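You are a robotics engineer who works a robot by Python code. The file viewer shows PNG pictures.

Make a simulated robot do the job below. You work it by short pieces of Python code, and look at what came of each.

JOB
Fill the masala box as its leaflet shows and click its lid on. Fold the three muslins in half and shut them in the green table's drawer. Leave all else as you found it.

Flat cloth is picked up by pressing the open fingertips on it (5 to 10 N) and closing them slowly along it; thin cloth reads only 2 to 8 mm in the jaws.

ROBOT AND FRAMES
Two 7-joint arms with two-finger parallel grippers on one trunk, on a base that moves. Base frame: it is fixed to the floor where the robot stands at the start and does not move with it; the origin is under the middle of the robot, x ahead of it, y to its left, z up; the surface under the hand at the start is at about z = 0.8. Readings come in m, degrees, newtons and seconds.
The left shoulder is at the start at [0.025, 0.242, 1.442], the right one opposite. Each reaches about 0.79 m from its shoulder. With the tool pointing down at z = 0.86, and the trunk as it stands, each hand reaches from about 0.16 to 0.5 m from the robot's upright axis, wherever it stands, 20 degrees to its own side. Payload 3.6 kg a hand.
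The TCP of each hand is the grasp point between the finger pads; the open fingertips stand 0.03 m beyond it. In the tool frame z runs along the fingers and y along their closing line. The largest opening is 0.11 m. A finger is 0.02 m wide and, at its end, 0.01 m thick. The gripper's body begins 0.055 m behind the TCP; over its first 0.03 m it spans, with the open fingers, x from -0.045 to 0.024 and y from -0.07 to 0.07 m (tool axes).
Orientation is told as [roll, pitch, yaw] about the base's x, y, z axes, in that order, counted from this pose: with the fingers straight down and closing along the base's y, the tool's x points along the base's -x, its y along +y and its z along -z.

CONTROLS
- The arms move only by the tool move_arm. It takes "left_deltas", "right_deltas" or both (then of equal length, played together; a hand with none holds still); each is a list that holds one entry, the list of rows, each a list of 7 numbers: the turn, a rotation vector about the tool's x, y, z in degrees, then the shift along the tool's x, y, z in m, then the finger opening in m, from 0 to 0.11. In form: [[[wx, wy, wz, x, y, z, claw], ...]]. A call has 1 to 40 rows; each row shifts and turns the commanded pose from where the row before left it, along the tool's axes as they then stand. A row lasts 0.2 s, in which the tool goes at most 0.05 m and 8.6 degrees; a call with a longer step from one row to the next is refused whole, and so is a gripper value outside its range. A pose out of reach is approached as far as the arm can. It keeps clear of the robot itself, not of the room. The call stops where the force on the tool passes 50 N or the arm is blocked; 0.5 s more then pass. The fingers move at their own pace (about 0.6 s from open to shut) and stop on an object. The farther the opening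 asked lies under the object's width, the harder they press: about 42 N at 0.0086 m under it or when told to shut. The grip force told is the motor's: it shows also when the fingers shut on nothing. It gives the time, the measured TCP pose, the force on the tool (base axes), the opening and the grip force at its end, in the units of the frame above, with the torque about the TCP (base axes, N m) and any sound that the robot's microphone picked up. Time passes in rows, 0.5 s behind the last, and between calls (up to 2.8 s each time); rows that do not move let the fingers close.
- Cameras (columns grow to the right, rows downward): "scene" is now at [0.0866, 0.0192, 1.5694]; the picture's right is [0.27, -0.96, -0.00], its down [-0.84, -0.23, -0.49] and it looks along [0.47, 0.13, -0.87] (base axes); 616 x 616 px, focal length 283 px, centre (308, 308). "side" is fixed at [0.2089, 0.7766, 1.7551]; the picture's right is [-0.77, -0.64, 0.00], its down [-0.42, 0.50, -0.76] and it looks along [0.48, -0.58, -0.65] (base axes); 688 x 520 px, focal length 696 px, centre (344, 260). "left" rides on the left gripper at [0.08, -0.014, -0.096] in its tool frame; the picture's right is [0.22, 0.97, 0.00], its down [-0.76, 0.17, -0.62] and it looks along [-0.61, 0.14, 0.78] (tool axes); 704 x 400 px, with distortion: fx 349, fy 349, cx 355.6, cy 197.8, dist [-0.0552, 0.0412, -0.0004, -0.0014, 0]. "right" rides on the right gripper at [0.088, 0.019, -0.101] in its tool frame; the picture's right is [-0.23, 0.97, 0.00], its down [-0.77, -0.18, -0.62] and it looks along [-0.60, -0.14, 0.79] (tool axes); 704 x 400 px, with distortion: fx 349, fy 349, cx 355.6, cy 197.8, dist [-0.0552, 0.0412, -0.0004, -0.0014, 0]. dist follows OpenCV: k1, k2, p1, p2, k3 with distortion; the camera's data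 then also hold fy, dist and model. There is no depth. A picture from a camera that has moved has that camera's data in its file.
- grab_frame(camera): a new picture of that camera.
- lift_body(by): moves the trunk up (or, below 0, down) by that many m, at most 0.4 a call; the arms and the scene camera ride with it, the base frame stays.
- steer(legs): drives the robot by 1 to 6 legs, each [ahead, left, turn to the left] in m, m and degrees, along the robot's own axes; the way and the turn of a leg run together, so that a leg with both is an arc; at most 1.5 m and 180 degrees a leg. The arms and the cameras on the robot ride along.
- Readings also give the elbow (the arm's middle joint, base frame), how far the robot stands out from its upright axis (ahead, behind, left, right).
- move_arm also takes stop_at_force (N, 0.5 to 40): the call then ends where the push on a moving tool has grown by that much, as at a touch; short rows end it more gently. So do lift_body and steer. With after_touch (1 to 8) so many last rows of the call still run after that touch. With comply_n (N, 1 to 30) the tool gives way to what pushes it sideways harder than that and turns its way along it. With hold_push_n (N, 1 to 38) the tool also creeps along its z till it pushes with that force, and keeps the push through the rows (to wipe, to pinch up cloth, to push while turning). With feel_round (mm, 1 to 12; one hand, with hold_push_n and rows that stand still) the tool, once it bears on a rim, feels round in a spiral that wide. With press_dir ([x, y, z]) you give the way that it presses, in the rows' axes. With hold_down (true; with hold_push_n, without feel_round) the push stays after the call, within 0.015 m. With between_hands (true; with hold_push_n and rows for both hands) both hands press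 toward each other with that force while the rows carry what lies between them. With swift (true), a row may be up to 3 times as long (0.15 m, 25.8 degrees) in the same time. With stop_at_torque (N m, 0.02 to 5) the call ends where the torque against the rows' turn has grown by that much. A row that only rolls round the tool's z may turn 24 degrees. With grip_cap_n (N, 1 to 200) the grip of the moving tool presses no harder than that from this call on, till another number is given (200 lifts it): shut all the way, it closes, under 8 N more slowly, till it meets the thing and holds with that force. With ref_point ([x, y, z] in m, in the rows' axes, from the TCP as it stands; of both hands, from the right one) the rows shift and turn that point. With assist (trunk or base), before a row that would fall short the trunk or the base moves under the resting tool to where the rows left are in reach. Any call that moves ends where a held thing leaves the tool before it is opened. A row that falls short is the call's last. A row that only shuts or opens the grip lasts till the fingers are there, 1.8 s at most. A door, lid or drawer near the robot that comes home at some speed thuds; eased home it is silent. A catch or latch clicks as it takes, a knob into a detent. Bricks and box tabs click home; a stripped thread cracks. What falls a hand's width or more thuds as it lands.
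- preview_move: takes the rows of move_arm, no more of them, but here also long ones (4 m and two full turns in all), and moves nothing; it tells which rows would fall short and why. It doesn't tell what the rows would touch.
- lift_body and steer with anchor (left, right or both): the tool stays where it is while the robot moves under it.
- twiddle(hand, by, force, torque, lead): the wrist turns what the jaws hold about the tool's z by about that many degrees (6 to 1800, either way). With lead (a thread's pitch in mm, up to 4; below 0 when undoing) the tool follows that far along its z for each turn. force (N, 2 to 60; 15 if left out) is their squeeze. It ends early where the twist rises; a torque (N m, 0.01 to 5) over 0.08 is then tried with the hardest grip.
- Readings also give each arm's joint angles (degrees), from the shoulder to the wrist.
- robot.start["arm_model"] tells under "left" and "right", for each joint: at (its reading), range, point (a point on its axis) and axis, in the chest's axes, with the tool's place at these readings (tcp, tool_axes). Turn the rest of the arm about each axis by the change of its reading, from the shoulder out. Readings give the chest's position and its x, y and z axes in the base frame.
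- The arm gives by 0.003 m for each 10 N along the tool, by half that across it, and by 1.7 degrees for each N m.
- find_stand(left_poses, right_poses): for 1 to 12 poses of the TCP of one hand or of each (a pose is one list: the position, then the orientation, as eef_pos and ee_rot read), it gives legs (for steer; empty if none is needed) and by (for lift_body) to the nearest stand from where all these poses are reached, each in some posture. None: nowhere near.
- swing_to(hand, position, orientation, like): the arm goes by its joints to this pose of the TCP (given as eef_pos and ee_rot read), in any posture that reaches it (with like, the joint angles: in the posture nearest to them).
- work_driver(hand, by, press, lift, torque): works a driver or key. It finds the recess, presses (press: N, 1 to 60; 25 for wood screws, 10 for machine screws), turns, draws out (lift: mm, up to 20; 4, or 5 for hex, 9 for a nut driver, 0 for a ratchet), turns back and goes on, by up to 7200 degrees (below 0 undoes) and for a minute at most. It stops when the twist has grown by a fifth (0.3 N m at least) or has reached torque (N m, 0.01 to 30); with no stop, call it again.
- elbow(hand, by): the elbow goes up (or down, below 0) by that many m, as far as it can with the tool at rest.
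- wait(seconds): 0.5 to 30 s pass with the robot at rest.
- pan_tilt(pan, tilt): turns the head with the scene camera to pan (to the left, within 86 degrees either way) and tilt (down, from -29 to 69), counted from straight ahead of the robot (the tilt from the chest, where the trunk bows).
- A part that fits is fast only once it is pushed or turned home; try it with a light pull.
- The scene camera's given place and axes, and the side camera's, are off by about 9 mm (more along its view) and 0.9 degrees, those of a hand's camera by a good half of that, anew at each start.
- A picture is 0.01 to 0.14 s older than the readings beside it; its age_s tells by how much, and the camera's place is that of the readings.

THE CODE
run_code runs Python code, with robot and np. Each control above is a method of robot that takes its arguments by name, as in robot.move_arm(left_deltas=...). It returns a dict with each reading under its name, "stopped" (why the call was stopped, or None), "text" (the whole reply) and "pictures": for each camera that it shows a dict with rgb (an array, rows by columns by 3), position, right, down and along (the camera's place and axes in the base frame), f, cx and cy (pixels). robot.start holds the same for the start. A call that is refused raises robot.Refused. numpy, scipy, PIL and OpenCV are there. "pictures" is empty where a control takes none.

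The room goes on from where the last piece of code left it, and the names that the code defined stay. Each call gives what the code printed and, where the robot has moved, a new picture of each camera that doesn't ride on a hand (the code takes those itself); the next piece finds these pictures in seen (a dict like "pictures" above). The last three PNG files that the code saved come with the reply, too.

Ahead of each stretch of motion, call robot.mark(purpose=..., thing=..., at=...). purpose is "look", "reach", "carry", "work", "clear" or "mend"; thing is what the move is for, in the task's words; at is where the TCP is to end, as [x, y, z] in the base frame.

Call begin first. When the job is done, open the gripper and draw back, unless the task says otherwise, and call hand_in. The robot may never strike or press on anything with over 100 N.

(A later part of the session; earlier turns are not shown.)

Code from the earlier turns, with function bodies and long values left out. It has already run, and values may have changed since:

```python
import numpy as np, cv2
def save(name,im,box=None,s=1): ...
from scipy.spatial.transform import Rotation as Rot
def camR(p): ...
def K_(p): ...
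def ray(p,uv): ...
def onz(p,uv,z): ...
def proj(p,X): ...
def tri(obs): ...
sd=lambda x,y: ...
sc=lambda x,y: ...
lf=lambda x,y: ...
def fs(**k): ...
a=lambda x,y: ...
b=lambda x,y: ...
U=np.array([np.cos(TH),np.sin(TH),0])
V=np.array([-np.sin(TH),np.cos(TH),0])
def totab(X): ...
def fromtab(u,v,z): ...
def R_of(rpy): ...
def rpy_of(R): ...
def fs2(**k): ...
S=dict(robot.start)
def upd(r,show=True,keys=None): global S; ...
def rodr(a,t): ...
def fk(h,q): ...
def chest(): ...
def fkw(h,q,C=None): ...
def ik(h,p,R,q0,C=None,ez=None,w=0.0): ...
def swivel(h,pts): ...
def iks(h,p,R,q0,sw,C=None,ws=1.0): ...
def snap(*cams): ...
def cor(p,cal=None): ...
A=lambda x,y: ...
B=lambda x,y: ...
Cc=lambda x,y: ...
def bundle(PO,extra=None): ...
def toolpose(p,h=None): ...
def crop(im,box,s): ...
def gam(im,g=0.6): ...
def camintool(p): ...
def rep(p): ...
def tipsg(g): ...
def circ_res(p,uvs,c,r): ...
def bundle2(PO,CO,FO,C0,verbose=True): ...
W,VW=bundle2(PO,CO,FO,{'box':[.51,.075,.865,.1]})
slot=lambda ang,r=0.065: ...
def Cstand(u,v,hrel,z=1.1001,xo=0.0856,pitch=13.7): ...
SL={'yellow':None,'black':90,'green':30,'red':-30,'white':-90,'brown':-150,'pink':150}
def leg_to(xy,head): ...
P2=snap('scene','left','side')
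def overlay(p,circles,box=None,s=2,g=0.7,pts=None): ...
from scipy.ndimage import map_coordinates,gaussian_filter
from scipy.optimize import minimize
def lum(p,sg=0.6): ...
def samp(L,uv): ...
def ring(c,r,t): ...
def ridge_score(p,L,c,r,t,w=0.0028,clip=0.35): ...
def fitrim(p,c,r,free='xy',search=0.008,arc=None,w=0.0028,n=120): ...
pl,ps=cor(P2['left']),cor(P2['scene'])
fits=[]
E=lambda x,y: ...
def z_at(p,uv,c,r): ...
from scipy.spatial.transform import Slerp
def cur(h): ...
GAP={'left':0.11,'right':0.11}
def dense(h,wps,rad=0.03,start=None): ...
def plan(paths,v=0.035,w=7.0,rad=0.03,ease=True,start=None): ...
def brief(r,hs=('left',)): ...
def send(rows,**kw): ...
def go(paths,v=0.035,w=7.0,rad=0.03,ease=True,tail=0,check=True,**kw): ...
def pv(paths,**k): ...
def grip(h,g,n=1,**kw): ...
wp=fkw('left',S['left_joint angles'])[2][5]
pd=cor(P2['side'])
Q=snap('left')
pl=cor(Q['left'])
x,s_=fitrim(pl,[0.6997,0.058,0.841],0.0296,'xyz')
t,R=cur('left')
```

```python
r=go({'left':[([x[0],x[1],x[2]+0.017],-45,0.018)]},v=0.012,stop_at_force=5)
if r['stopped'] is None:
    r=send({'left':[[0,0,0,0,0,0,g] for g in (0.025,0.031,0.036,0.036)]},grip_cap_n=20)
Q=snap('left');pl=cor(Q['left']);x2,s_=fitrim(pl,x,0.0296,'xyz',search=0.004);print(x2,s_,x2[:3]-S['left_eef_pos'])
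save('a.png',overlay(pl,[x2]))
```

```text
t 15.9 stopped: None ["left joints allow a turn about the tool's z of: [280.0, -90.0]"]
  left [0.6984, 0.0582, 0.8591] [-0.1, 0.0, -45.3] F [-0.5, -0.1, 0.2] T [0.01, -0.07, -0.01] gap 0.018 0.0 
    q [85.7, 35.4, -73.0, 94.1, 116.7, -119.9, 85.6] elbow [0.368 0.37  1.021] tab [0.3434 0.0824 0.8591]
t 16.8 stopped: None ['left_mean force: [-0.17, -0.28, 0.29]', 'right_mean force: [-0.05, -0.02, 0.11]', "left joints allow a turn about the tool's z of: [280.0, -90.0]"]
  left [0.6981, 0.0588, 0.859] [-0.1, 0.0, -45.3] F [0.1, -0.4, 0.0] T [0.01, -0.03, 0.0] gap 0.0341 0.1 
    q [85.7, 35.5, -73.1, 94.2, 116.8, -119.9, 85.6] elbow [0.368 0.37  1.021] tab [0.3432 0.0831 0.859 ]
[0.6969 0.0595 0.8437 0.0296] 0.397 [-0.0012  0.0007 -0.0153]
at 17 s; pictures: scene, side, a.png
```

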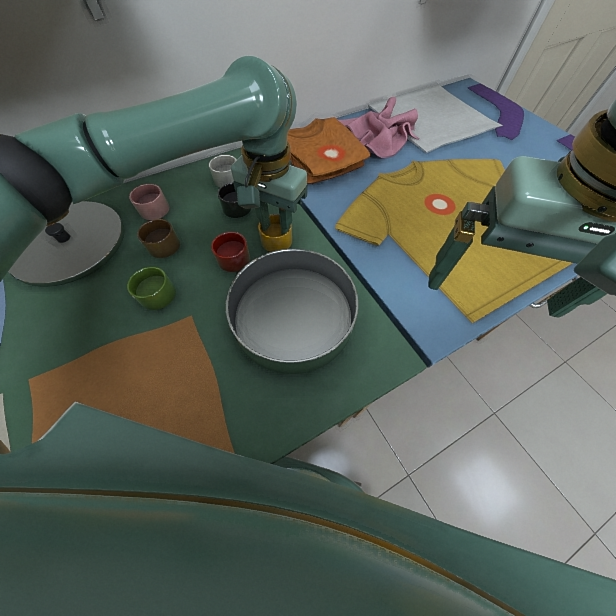

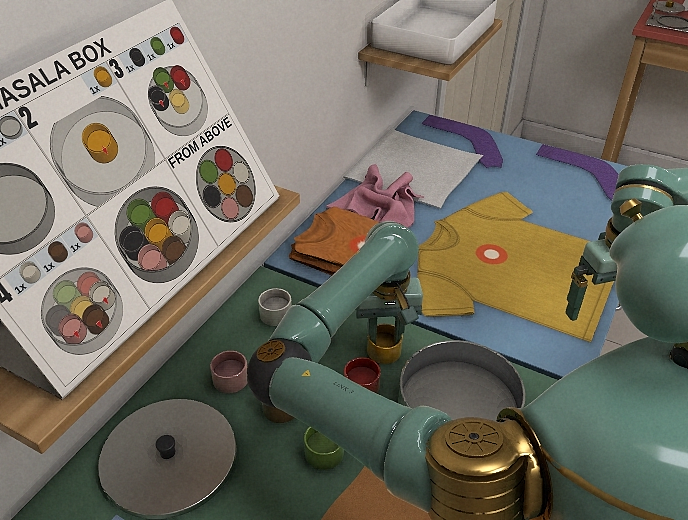

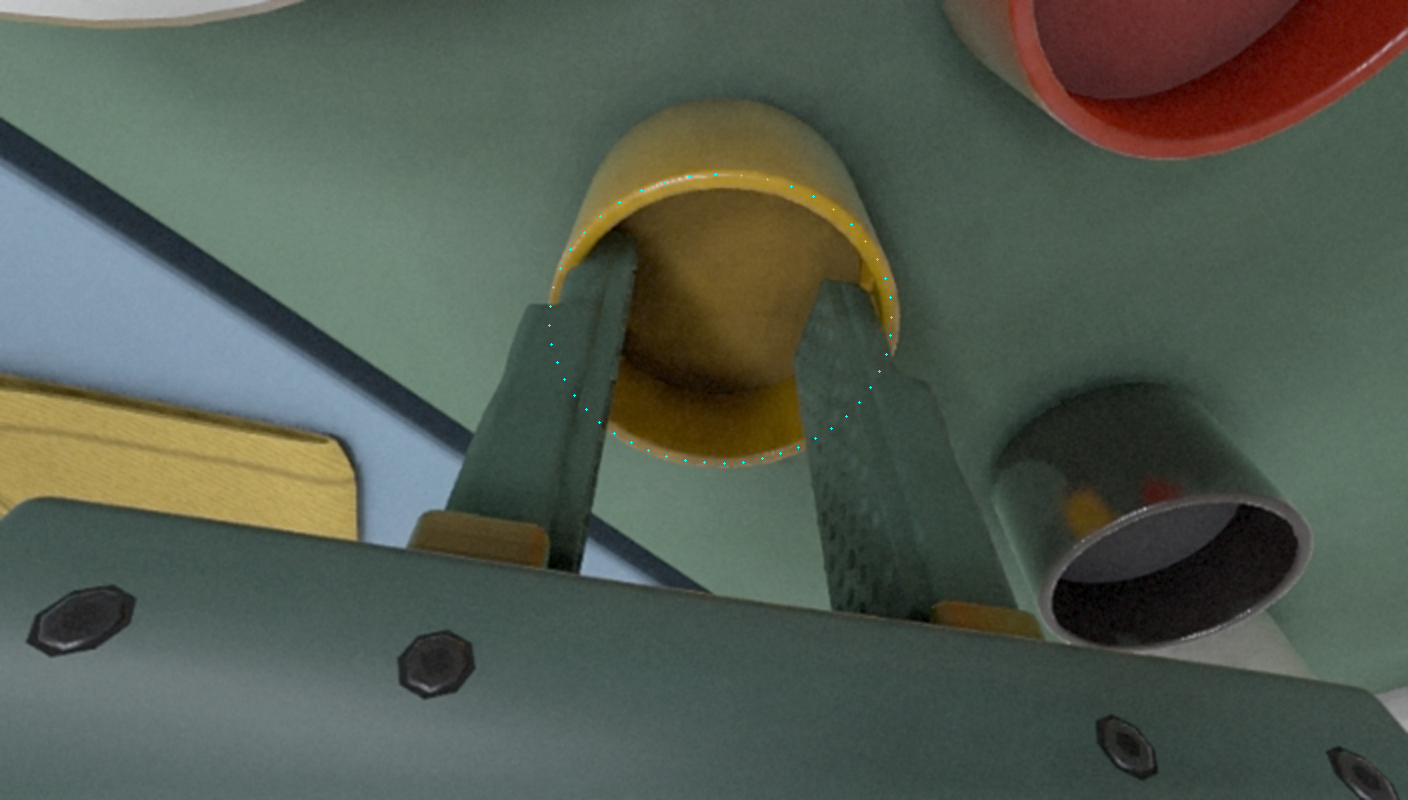

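```python
robot.mark(purpose='carry',thing='yellow cup to the middle of the masala box',at=[0.527,0.078,0.862])
r=send({'left':[[0,0,0,0,0,0,0.040],[0,0,0,0,0,-0.004,0.040],[0,0,0,0,0,-0.008,0.040],[0,0,0,0,0,-0.008,0.040]]})
Q=snap('left');pl=cor(Q['left']);x3,s_=fitrim(pl,np.array(S['left_eef_pos'])+[0,0,-0.016],0.0296,'xyz',search=0.004);print(x3,s_,x3[:3]-S['left_eef_pos'])
save('a.png',overlay(pl,[x3]))
```

```text
t 22.9 stopped: None ["left joints allow a turn about the tool's z of: [280.0, -90.0]"]
  left [0.6986, 0.0589, 0.8786] [-0.1, 0.1, -45.3] F [0.0, 0.3, -0.6] T [-0.04, 0.02, 0.0] gap 0.0357 0.1 
    q [88.6, 35.8, -73.7, 94.6, 120.3, -121.5, 87.1] elbow [0.371 0.37  1.034] tab [0.3437 0.0831 0.8786]
[0.6971 0.0601 0.8644 0.0296] 0.373 [-0.0015  0.0012 -0.0142]
at 23 s; pictures: scene, side, a.png
```

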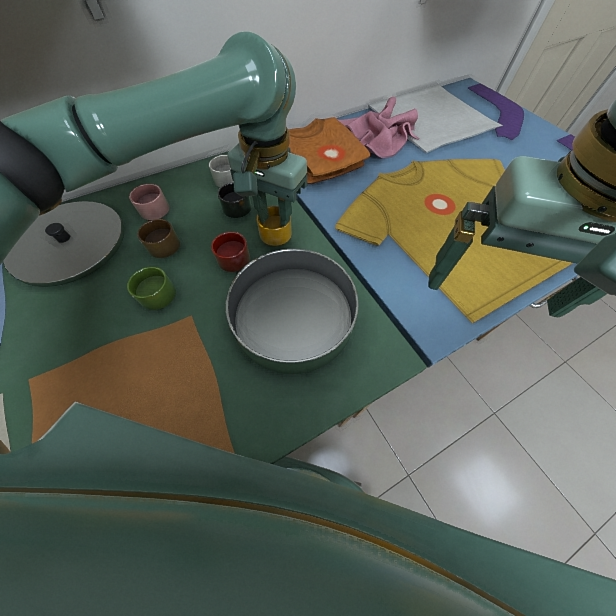

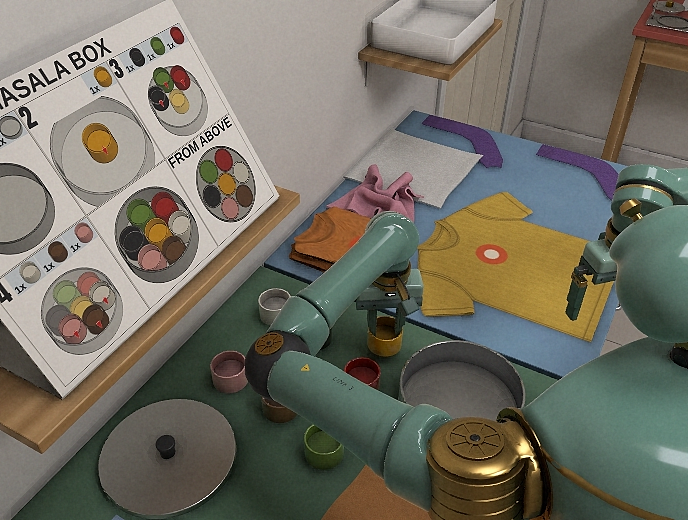

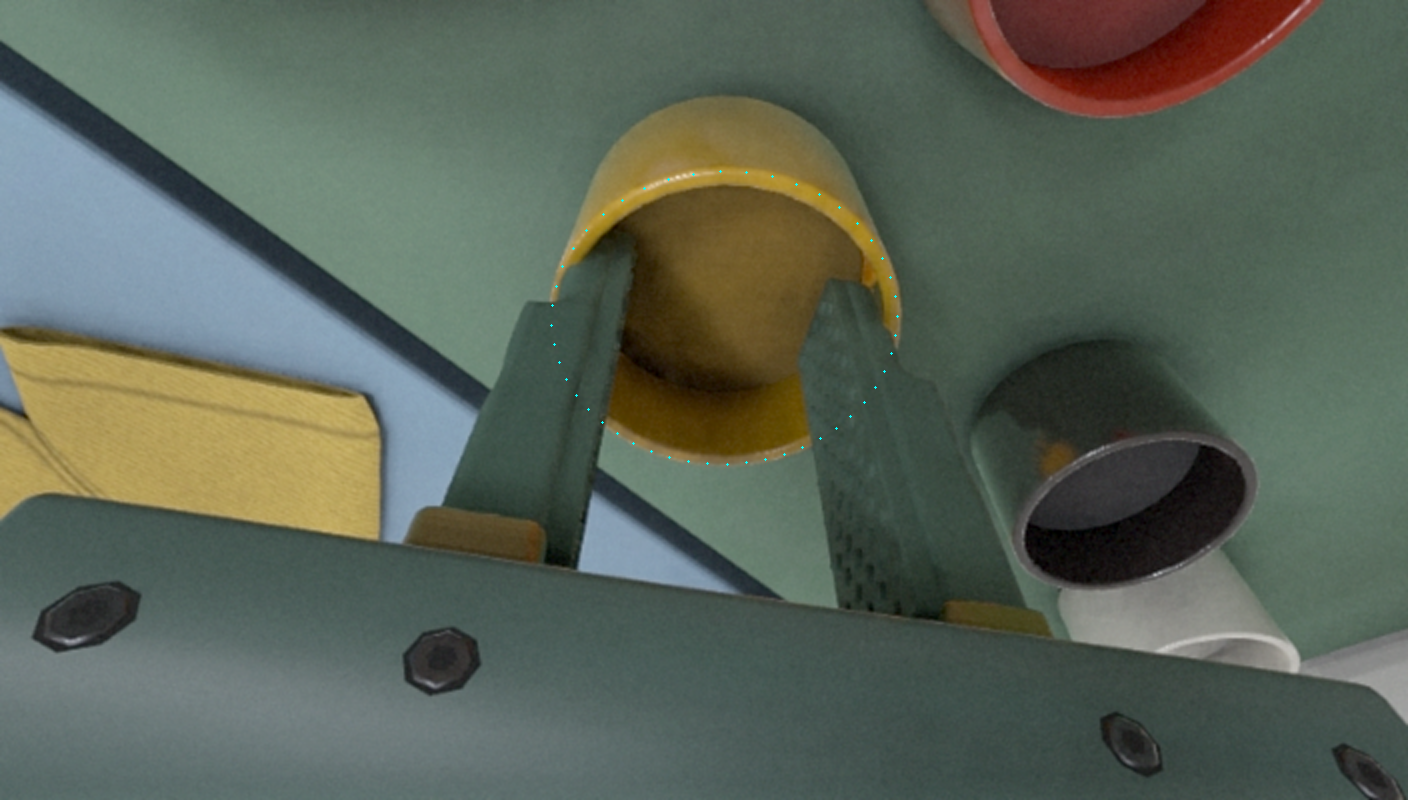

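```python
p0=np.array(S['left_eef_pos']);tg=np.array([0.5275,0.0775])
go({'left':[([*p0[:2],0.935],-45),([*tg,0.935],-45),([*tg,0.878],-45)]},v=0.03,rad=0.025)
def measure(k,others=(),show=True,rimoff=-0.0165):
    Q=snap('left','scene');pl,ps=cor(Q['left']),cor(Q['scene']);t=np.array(S['left_eef_pos']);out={}
    for nm,p_ in(('hand',pl),('scene',ps)):
        bx,sb=fitrim(p_,W['box'],0.0998,'xyz' if nm=='hand' else 'xy',search=0.006,n=240)
        cs=[bx];o={'box':bx}
        txt='%s box %s (%.2f)'%(nm,bx[:3],sb)
        if k:
            cx,s_=fitrim(p_,t+[0,0,rimoff],0.0296,'xyz' if nm=='hand' else 'xy',search=0.005);cs.append(cx);o['held']=cx
            txt+=' held-tcp %s (%.2f) held-box(uv) %s'%(((cx[:3]-t)*1000).round(1),s_,(1000*np.array([(cx-bx)[:3]@U,(cx-bx)[:3]@V])).round(1))
        for n in others:
            cx,s_=fitrim(p_,[*(bx[:2]+soff(n)),bx[2]-0.0098],0.0296,'xy',search=0.004);cs.append(cx);o[n]=cx
            txt+='\n     %s uv %s err %s (%.2f)'%(n,(1000*np.array([(cx-bx)[:3]@U,(cx-bx)[:3]@V])).round(1),(1000*((cx-bx)[:2]-soff(n))).round(1),s_)
        print(txt);out[nm]=o
        if show: save('a.png' if nm=='hand' else 'b.png',overlay(p_,cs) if nm=='hand' else overlay(p_,cs,(205,220,385,400),5))
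    return out
def soff(n,r=0.0648): return np.zeros(2) if SL[n] is None else r*np.array([np.cos(np.radians(SL[n]+10.6)),np.sin(np.radians(SL[n]+10.6))])
M=measure('yellow')
```

```text
t 25.5 stopped: None ["left joints allow a turn about the tool's z of: [320.0, -60.0]"]
  left [0.5279, 0.0767, 0.8776] [0.3, 0.4, -44.8] F [-0.2, -0.8, -0.7] T [0.09, -0.02, -0.01] gap 0.0357 0.0 
    q [92.5, 32.3, -84.2, 124.8, 122.0, -117.6, 120.9] elbow [0.368 0.349 1.046] tab [0.1792 0.132  0.8776]
hand box [0.5281 0.0763 0.8534] (0.20) held-tcp [ -1.3  -0.6 -16.9] (0.32) held-box(uv) [-1.4  0.1]
scene box [0.5294 0.0791 0.8535] (0.33) held-tcp [ -0.2   1.5 -16.5] (0.13) held-box(uv) [-1.8 -0.7]
at 26 s; pictures: scene, side, a.png, b.png
```

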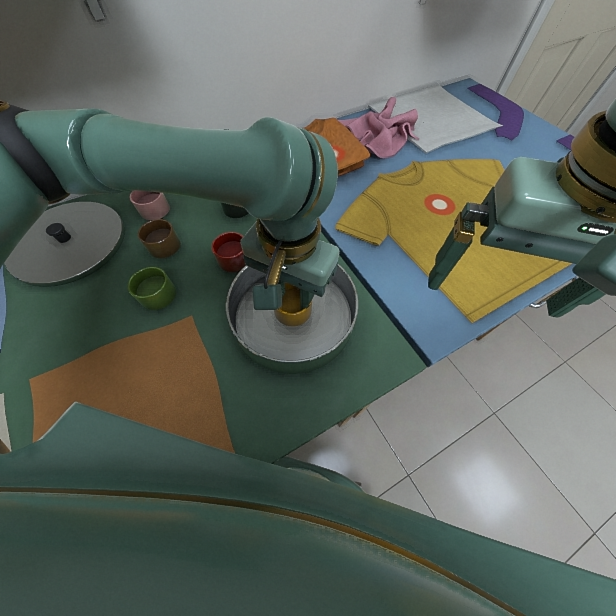

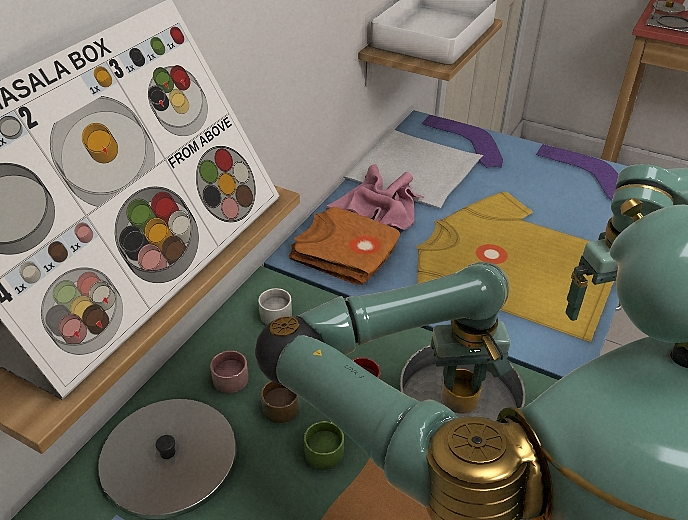

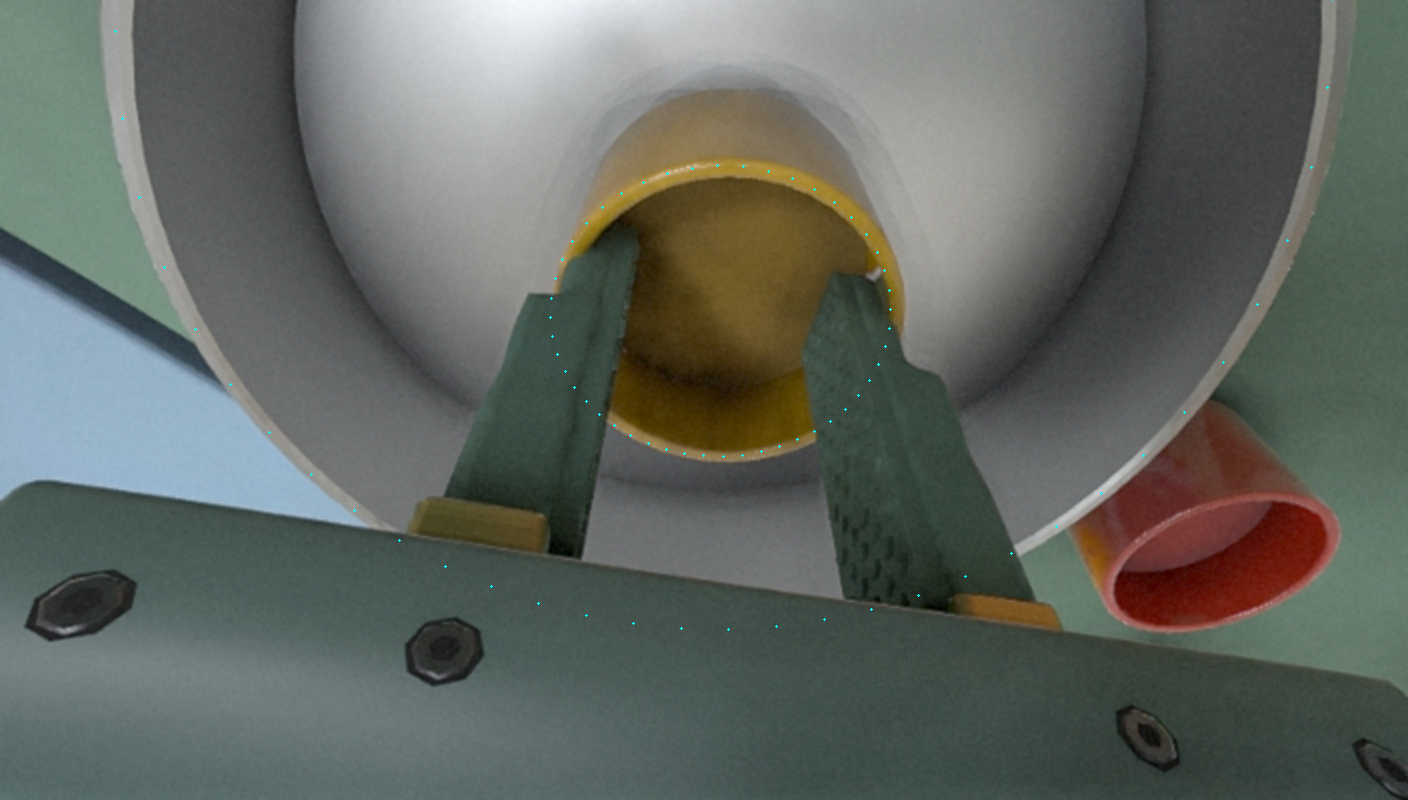

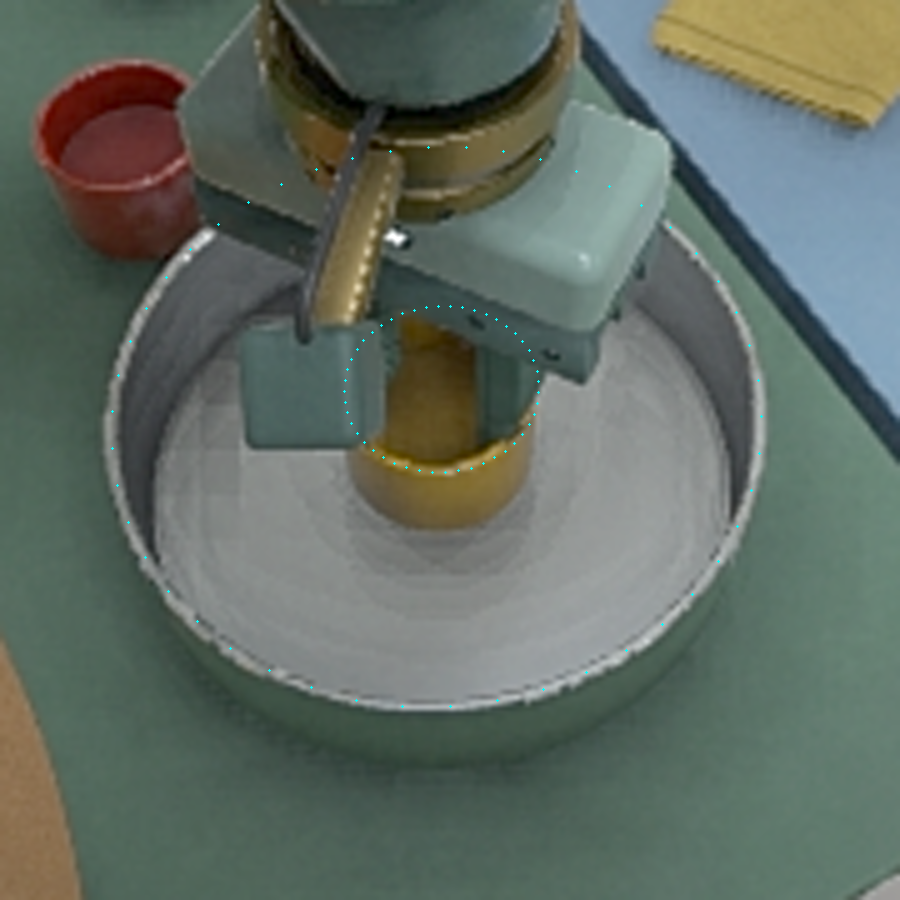

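```python
BC=np.array([0.5286,0.0771])
def setdown(xy,yaw=-45,z=0.856):
    p0=np.array(S['left_eef_pos'])
    return go({'left':[([*xy,p0[2]-0.004],yaw),([*xy,z],yaw)]},v=0.006,rad=0.003,ease=False,stop_at_force=3.5)
r=setdown(BC)
```

```text
t 27.0 stopped: stopped in row 4 (left hand): the force on the tool changed by as much as was asked; the commanded pose now lies on the row's line, as far along as the tool got ["left joints allow a turn about the tool's z of: [320.0, -60.0]", "stopped in row 4 (left hand): the force on the tool changed by as much as was asked; the commanded pose now lies on the row's line, as far along as the tool got"]
  left [0.5278, 0.0771, 0.863] [0.0, -0.2, -44.8] F [-0.1, 0.8, 2.2] T [-0.04, 0.09, -0.01] gap 0.0357 0.1 
    q [90.0, 32.8, -84.5, 125.0, 118.3, -116.5, 119.7] elbow [0.366 0.353 1.034] tab [0.1792 0.1324 0.863 ]
at 27 s; pictures: scene, side
```

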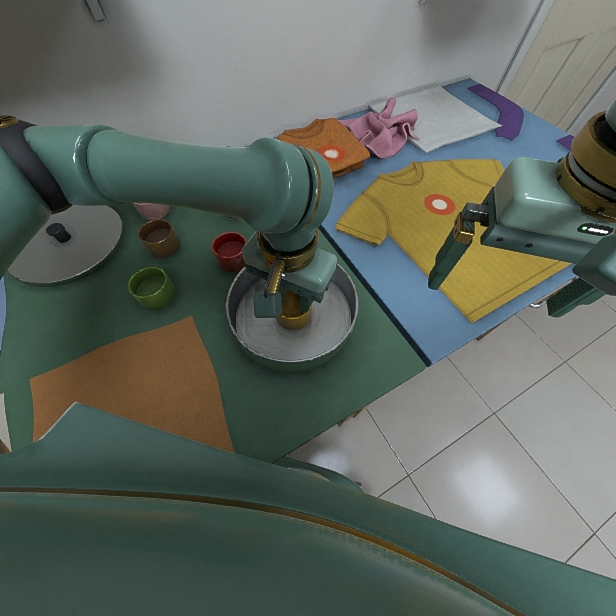

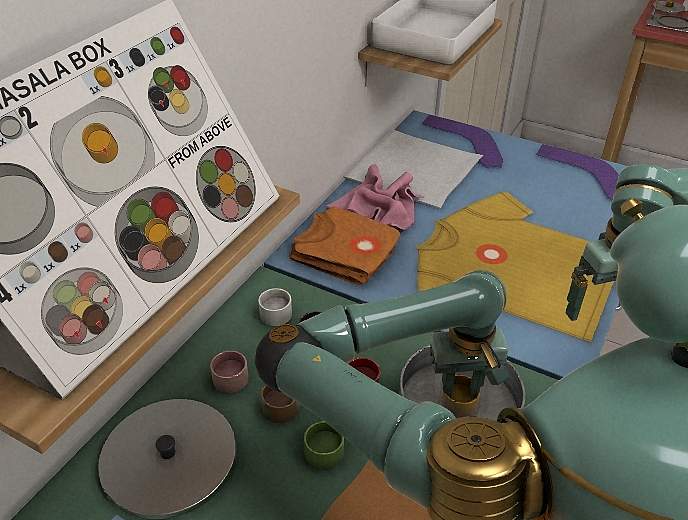

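```python
def release_to(nxt,name,xy,z=0.888,via=(),yaw=-45):
    p0=np.array(S['left_eef_pos'])
    robot.mark(purpose='clear',thing=name+' cup',at=[*p0[:2].tolist(),0.905])
    send({'left':[[0,0,0,0,0,0,0.02],[0,0,0,0,0,0,0.018]]})
    robot.mark(purpose='reach',thing=nxt+' cup',at=[float(xy[0]),float(xy[1]),0.859])
    return go({'left':[([*p0[:2],0.91],None),*via,([*xy,z],yaw)]},v=0.035,rad=[0.02]+[0.04]*len(via))
def aim(k,xy):
    Q=snap('left','scene');pl=cor(Q['left']);ps=cor(Q['scene'])
    x,s_=fitrim(pl,[*xy,0.8425],0.0296,'xyz');print(k,x,s_,((x[:3]-S['left_eef_pos'])*1000).round(1))
    save('a.png',overlay(pl,[x]));return x,ps
def boxstate(ps,names):
    bx,sb=fitrim(ps,W['box'],0.0998,'xy',search=0.006,n=240);cs=[bx];print('box',bx,sb);o={}
    for n in names:
        cx,s_=fitrim(ps,[*(bx[:2]+soff(n)),bx[2]-0.009],0.0296,'xy',search=0.004);cs.append(cx);o[n]=(cx-bx)[:2]
        print('  ',n,'err xy',(1000*((cx-bx)[:2]-soff(n))).round(1),'r',round(1000*np.linalg.norm((cx-bx)[:2]),1),s_)
    save('b.png',overlay(ps,cs,(205,220,385,400),5));return o
xy=[0.815,0.1156]
release_to('black','yellow',xy,via=[([0.66,0.09,0.905],-45)])
x,ps=aim('black',xy);o=boxstate(ps,['yellow'])
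```

```text
t 28.1 stopped: None ['left_mean force: [0.01, 0.44, 0.39]', 'right_mean force: [-0.04, 0.19, -0.15]', "left joints allow a turn about the tool's z of: [320.0, -60.0]"]
  left [0.5287, 0.0777, 0.863] [0.0, -0.2, -45.0] F [0.0, 0.6, 0.0] T [-0.07, -0.01, 0.01] gap 0.0183 0.0 
    q [90.1, 32.9, -84.6, 125.0, 118.2, -116.5, 119.4] elbow [0.366 0.354 1.034] tab [0.1802 0.1328 0.863 ]
t 30.9 stopped: None ["left joints allow a turn about the tool's z of: [250.0, -120.0]"]
  left [0.8142, 0.1151, 0.8878] [0.0, -0.2, -45.1] F [0.1, 0.8, -0.5] T [-0.11, 0.01, -0.01] gap 0.0183 0.1 
    q [88.4, 39.6, -67.5, 75.4, 117.7, -122.6, 64.0] elbow [0.376 0.39  1.04 ] tab [0.4677 0.1171 0.8878]
black [0.8147 0.1164 0.8434 0.0296] 0.118 [  0.5   1.3 -44.4]
box [0.529  0.079  0.8535 0.0998] 0.481
   yellow err xy [1.2 0.4] r 1.3 0.563
at 31 s; pictures: scene, side, a.png, b.png
```

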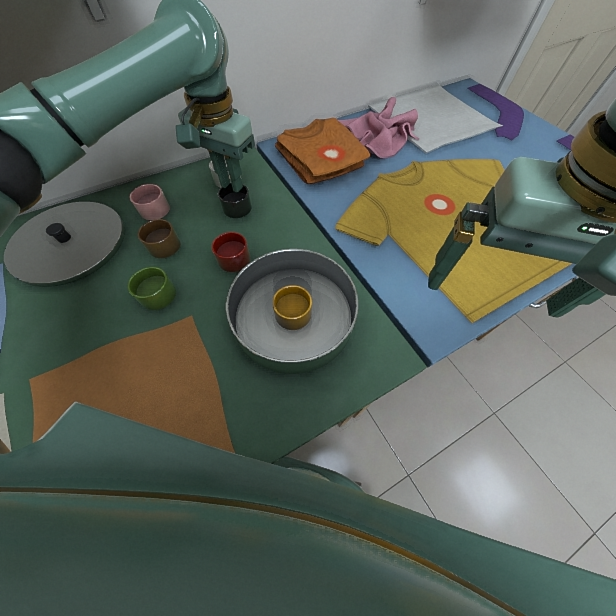

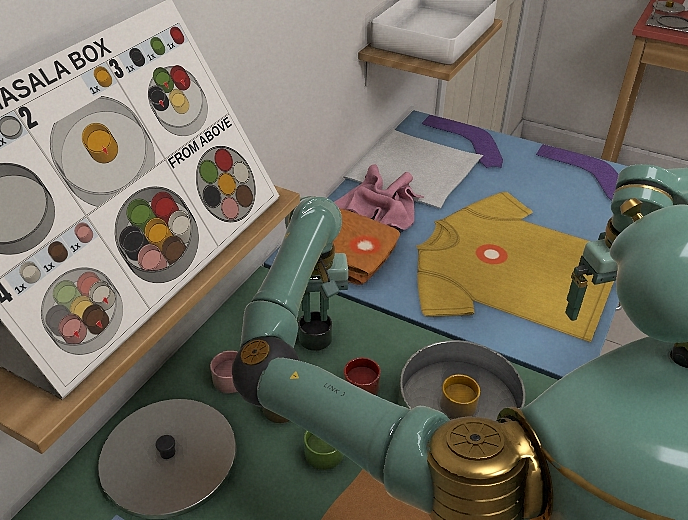

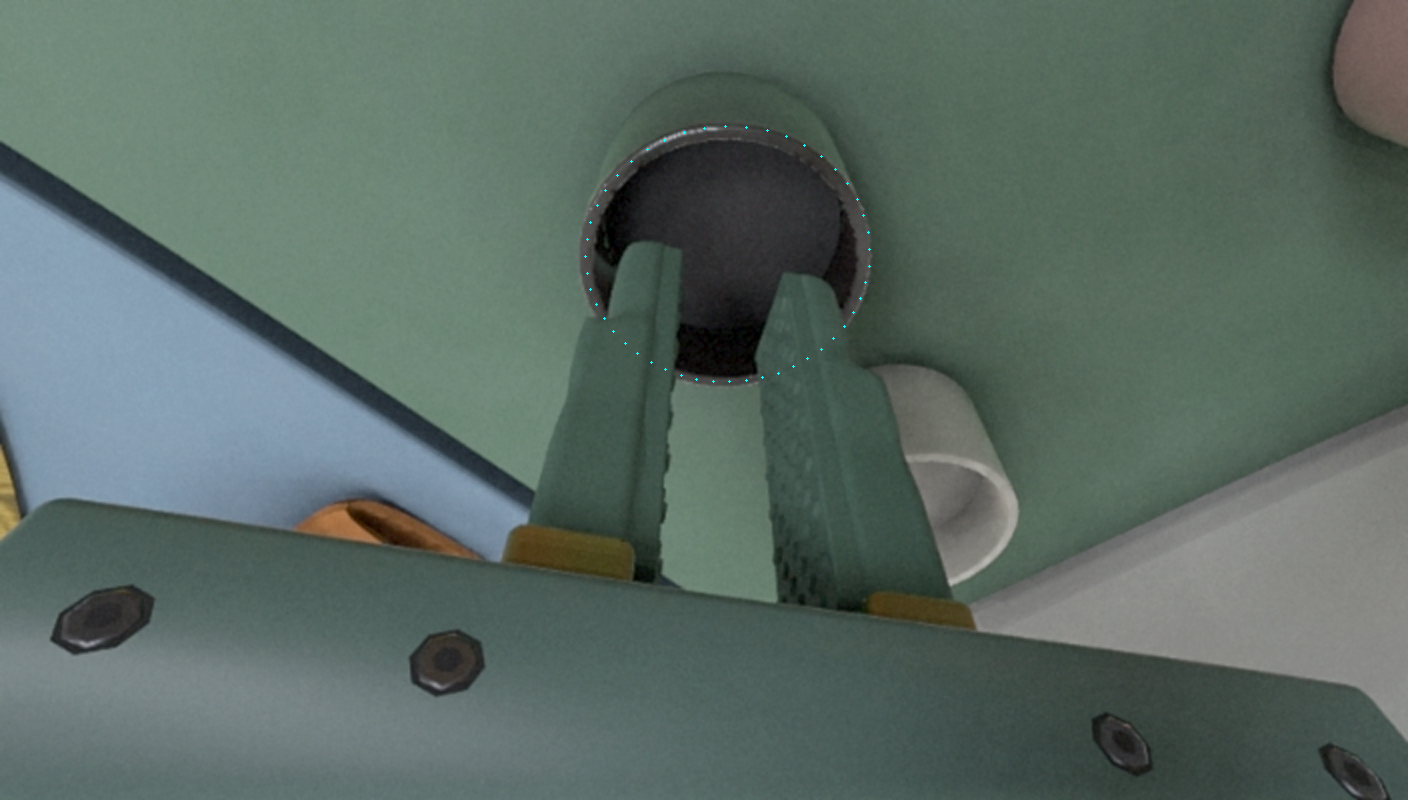

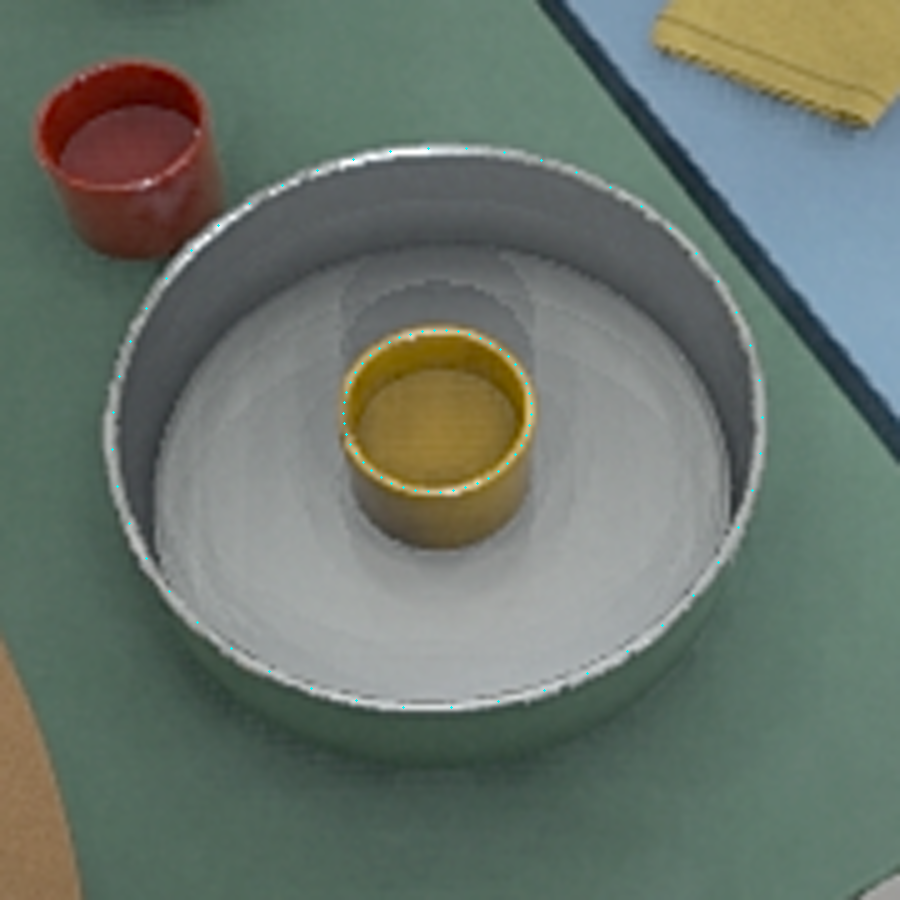

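```python
BC=np.array([0.5281,0.0773])
def take(k,x,yaw=-45):
    r=go({'left':[([x[0],x[1],0.8593],yaw,0.018)]},v=0.012,stop_at_force=5)
    assert r['stopped'] is None
    r=send({'left':[[0,0,0,0,0,0,g] for g in (0.027,0.034,0.040,0.040)]})
    assert 0.033<S['left_finger_gap']<0.038
def carry(k,via,rad,yaw=-45,z=0.9215):
    tg=BC+soff(k);robot.mark(purpose='carry',thing=k+' cup into the masala box',at=[*tg.tolist(),0.863])
    return go({'left':[*via,([*tg,0.935],yaw),([*tg,z],yaw)]},v=0.03,rad=list(rad)+[0.012])
take('black',x)
p0=np.array(S['left_eef_pos'])
carry('black',[([*p0[:2],0.875],-45),(fromtab(0.40,0.10,0.88),-45),(fromtab(0.345,0.092,0.937),-45)],[0.008,0.025,0.02])
M=measure('black',['yellow'])
```

```text
t 32.8 stopped: None ["left joints allow a turn about the tool's z of: [250.0, -120.0]"]
  left [0.815, 0.1159, 0.8591] [-0.2, 0.2, -45.1] F [0.2, -0.5, 0.2] T [0.06, 0.03, 0.0] gap 0.0183 0.1 
    q [85.1, 39.0, -67.0, 74.1, 113.7, -119.1, 61.0] elbow [0.373 0.39  1.026] tab [0.4686 0.1177 0.8591]
t 38.7 stopped: None ['left_mean force: [-0.21, -0.23, -0.81]', 'right_mean force: [0.1, 0.15, 0.06]', "left joints allow a turn about the tool's z of: [250.0, -120.0]"]
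  left [0.8158, 0.1157, 0.8595] [-0.1, 0.0, -45.1] F [-0.3, -0.2, -1.1] T [0.04, -0.05, 0.0] gap 0.035 0.0 
    q [85.2, 38.9, -67.0, 74.0, 113.6, -119.0, 60.8] elbow [0.373 0.39  1.026] tab [0.4694 0.1174 0.8595]
t 42.1 stopped: None ["left joints allow a turn about the tool's z of: [330.0, -90.0]"]
  left [0.5154, 0.141, 0.9212] [0.0, 0.1, -45.1] F [0.0, -0.5, -0.3] T [0.07, -0.01, 0.01] gap 0.035 0.0 
    q [100.1, 42.6, -82.6, 138.8, 131.3, -117.1, 124.6] elbow [0.383 0.4   1.085] tab [0.1788 0.1975 0.9212]
hand box [0.5276 0.0777 0.8532] (0.29) held-tcp [  0.2   3.9 -15.4] (0.13) held-box(uv) [ 0.5 68.3]
     yellow uv [ 0.4 -2.2] err [ 0.8 -2.1] (0.29)
scene box [0.5292 0.0792 0.8535] (0.28) held-tcp [  0.7   4.7 -16.5] (0.09) held-box(uv) [-0.7 67.8]
     yellow uv [1.8 0.1] err [1.8 0.4] (0.49)
at 42 s; pictures: scene, side, a.png, b.png
```

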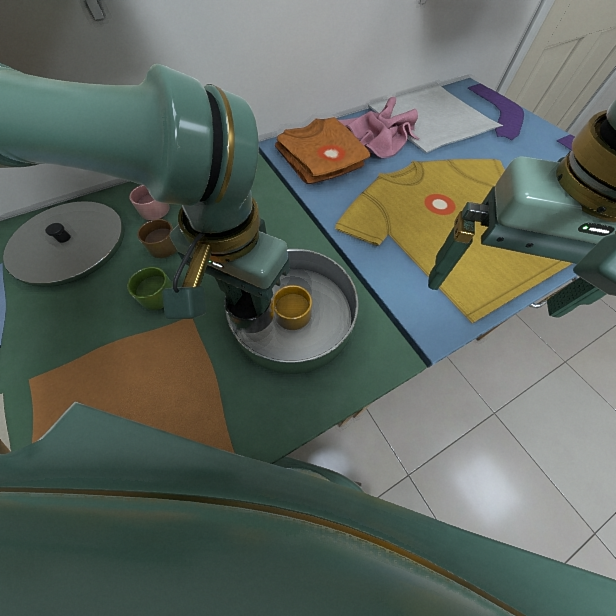

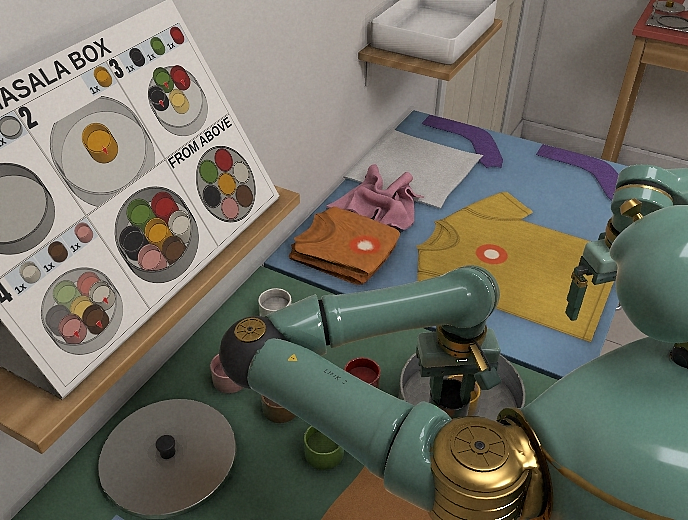

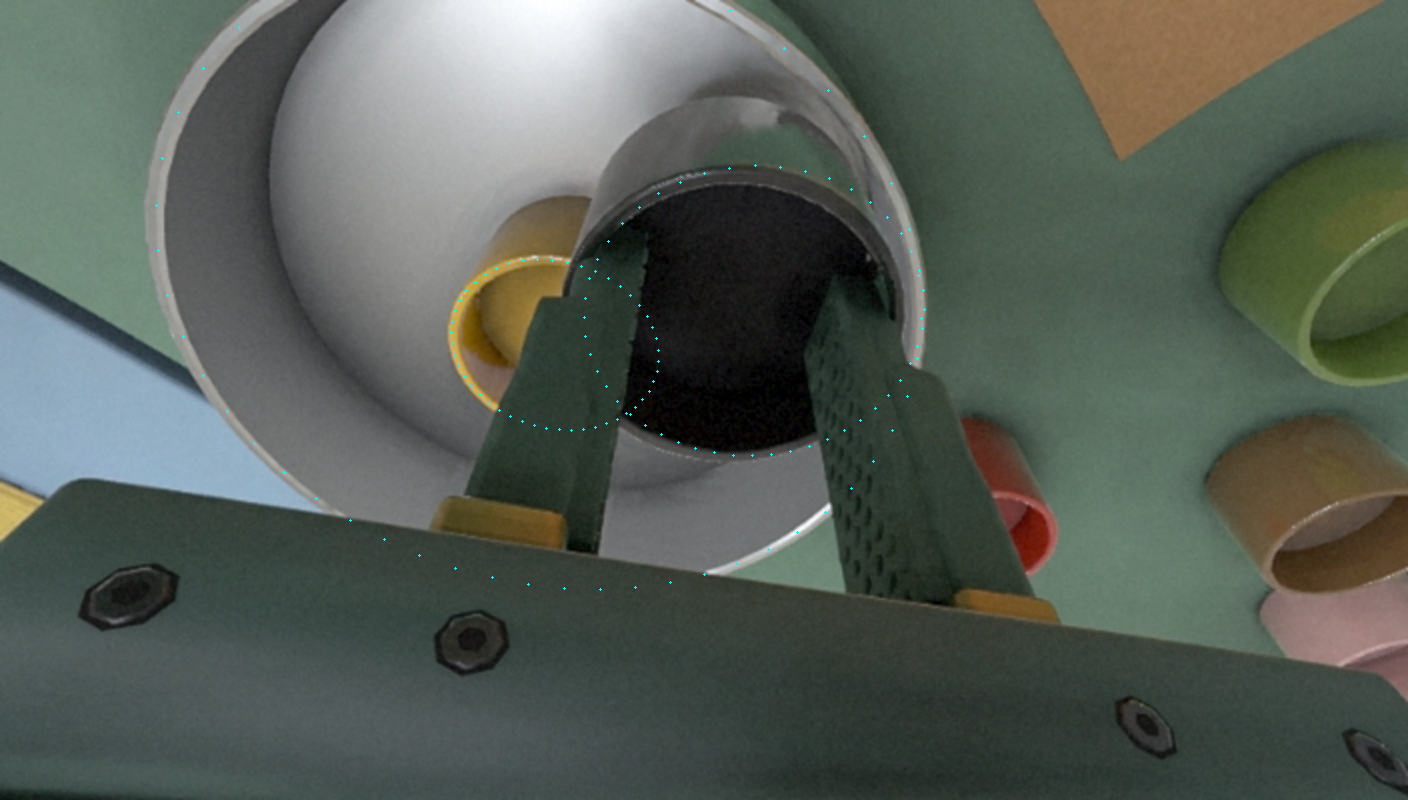

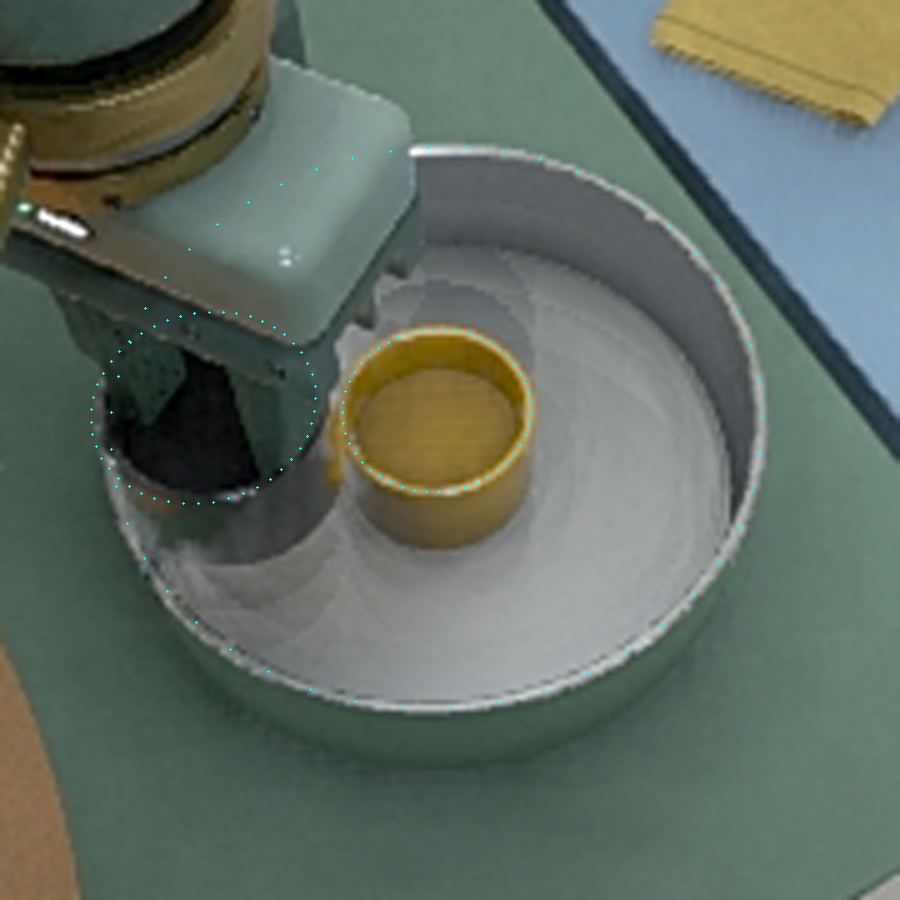

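```python
def setdown(xy,yaw=-45,z=0.857):
    p0=np.array(S['left_eef_pos'])
    return go({'left':[([*xy,p0[2]-0.003],yaw),([*xy,z],yaw)]},v=0.008,rad=0.002,ease=False,stop_at_force=3.5)
r=setdown(np.array([0.5278,0.0775])+soff('black'))
if S['left_eef_pos'][2]<0.866:
    xy=[0.6425,0.2925]
    release_to('green','black',xy)
    x,ps=aim('green',xy);o=boxstate(ps,['yellow','black'])
```

```text
t 45.3 stopped: stopped in row 9 (left hand): the force on the tool changed by as much as was asked; the commanded pose now lies on the row's line, as far along as the tool got ["left joints allow a turn about the tool's z of: [320.0, -60.0]", "stopped in row 9 (left hand): the force on the tool changed by as much as was asked; the commanded pose now lies on the row's line, as far along as the tool got"]
  left [0.5155, 0.14, 0.8632] [0.0, 0.0, -44.8] F [-0.5, -0.8, 1.6] T [0.0, 0.02, 0.0] gap 0.035 0.0 
    q [90.3, 42.8, -86.3, 138.0, 117.4, -114.7, 122.1] elbow [0.379 0.405 1.041] tab [0.1787 0.1965 0.8632]
t 47.1 stopped: None ['left_mean force: [-0.17, 0.15, 0.02]', 'right_mean force: [0.11, 0.03, 0.13]', "left joints allow a turn about the tool's z of: [320.0, -60.0]"]
  left [0.5158, 0.1403, 0.8628] [0.1, -0.1, -44.8] F [0.0, 0.5, -0.2] T [-0.08, 0.01, -0.01] gap 0.0186 0.1 
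    q [90.3, 42.8, -86.5, 138.1, 117.2, -114.7, 122.2] elbow [0.379 0.405 1.041] tab [0.179  0.1967 0.8628]
t 49.5 stopped: None ["left joints allow a turn about the tool's z of: [250.0, -90.0]"]
  left [0.6426, 0.2941, 0.8881] [-0.1, -0.2, -44.9] F [0.0, 0.2, -0.1] T [-0.02, 0.0, -0.01] gap 0.0186 0.2 
    q [85.0, 83.4, -74.5, 135.0, 121.1, -108.3, 75.5] elbow [0.334 0.615 1.083] tab [0.332  0.3246 0.8881]
green [0.6409 0.2924 0.8431 0.0296] 0.382 [ -1.7  -1.7 -45. ]
box [0.5291 0.0791 0.8535 0.0998] 0.522
   yellow err xy [1.3 0.4] r 1.3 0.588
   black err xy [ 1.3 -0.3] r 64.3 0.158
at 49 s; pictures: scene, side, a.png, b.png
```

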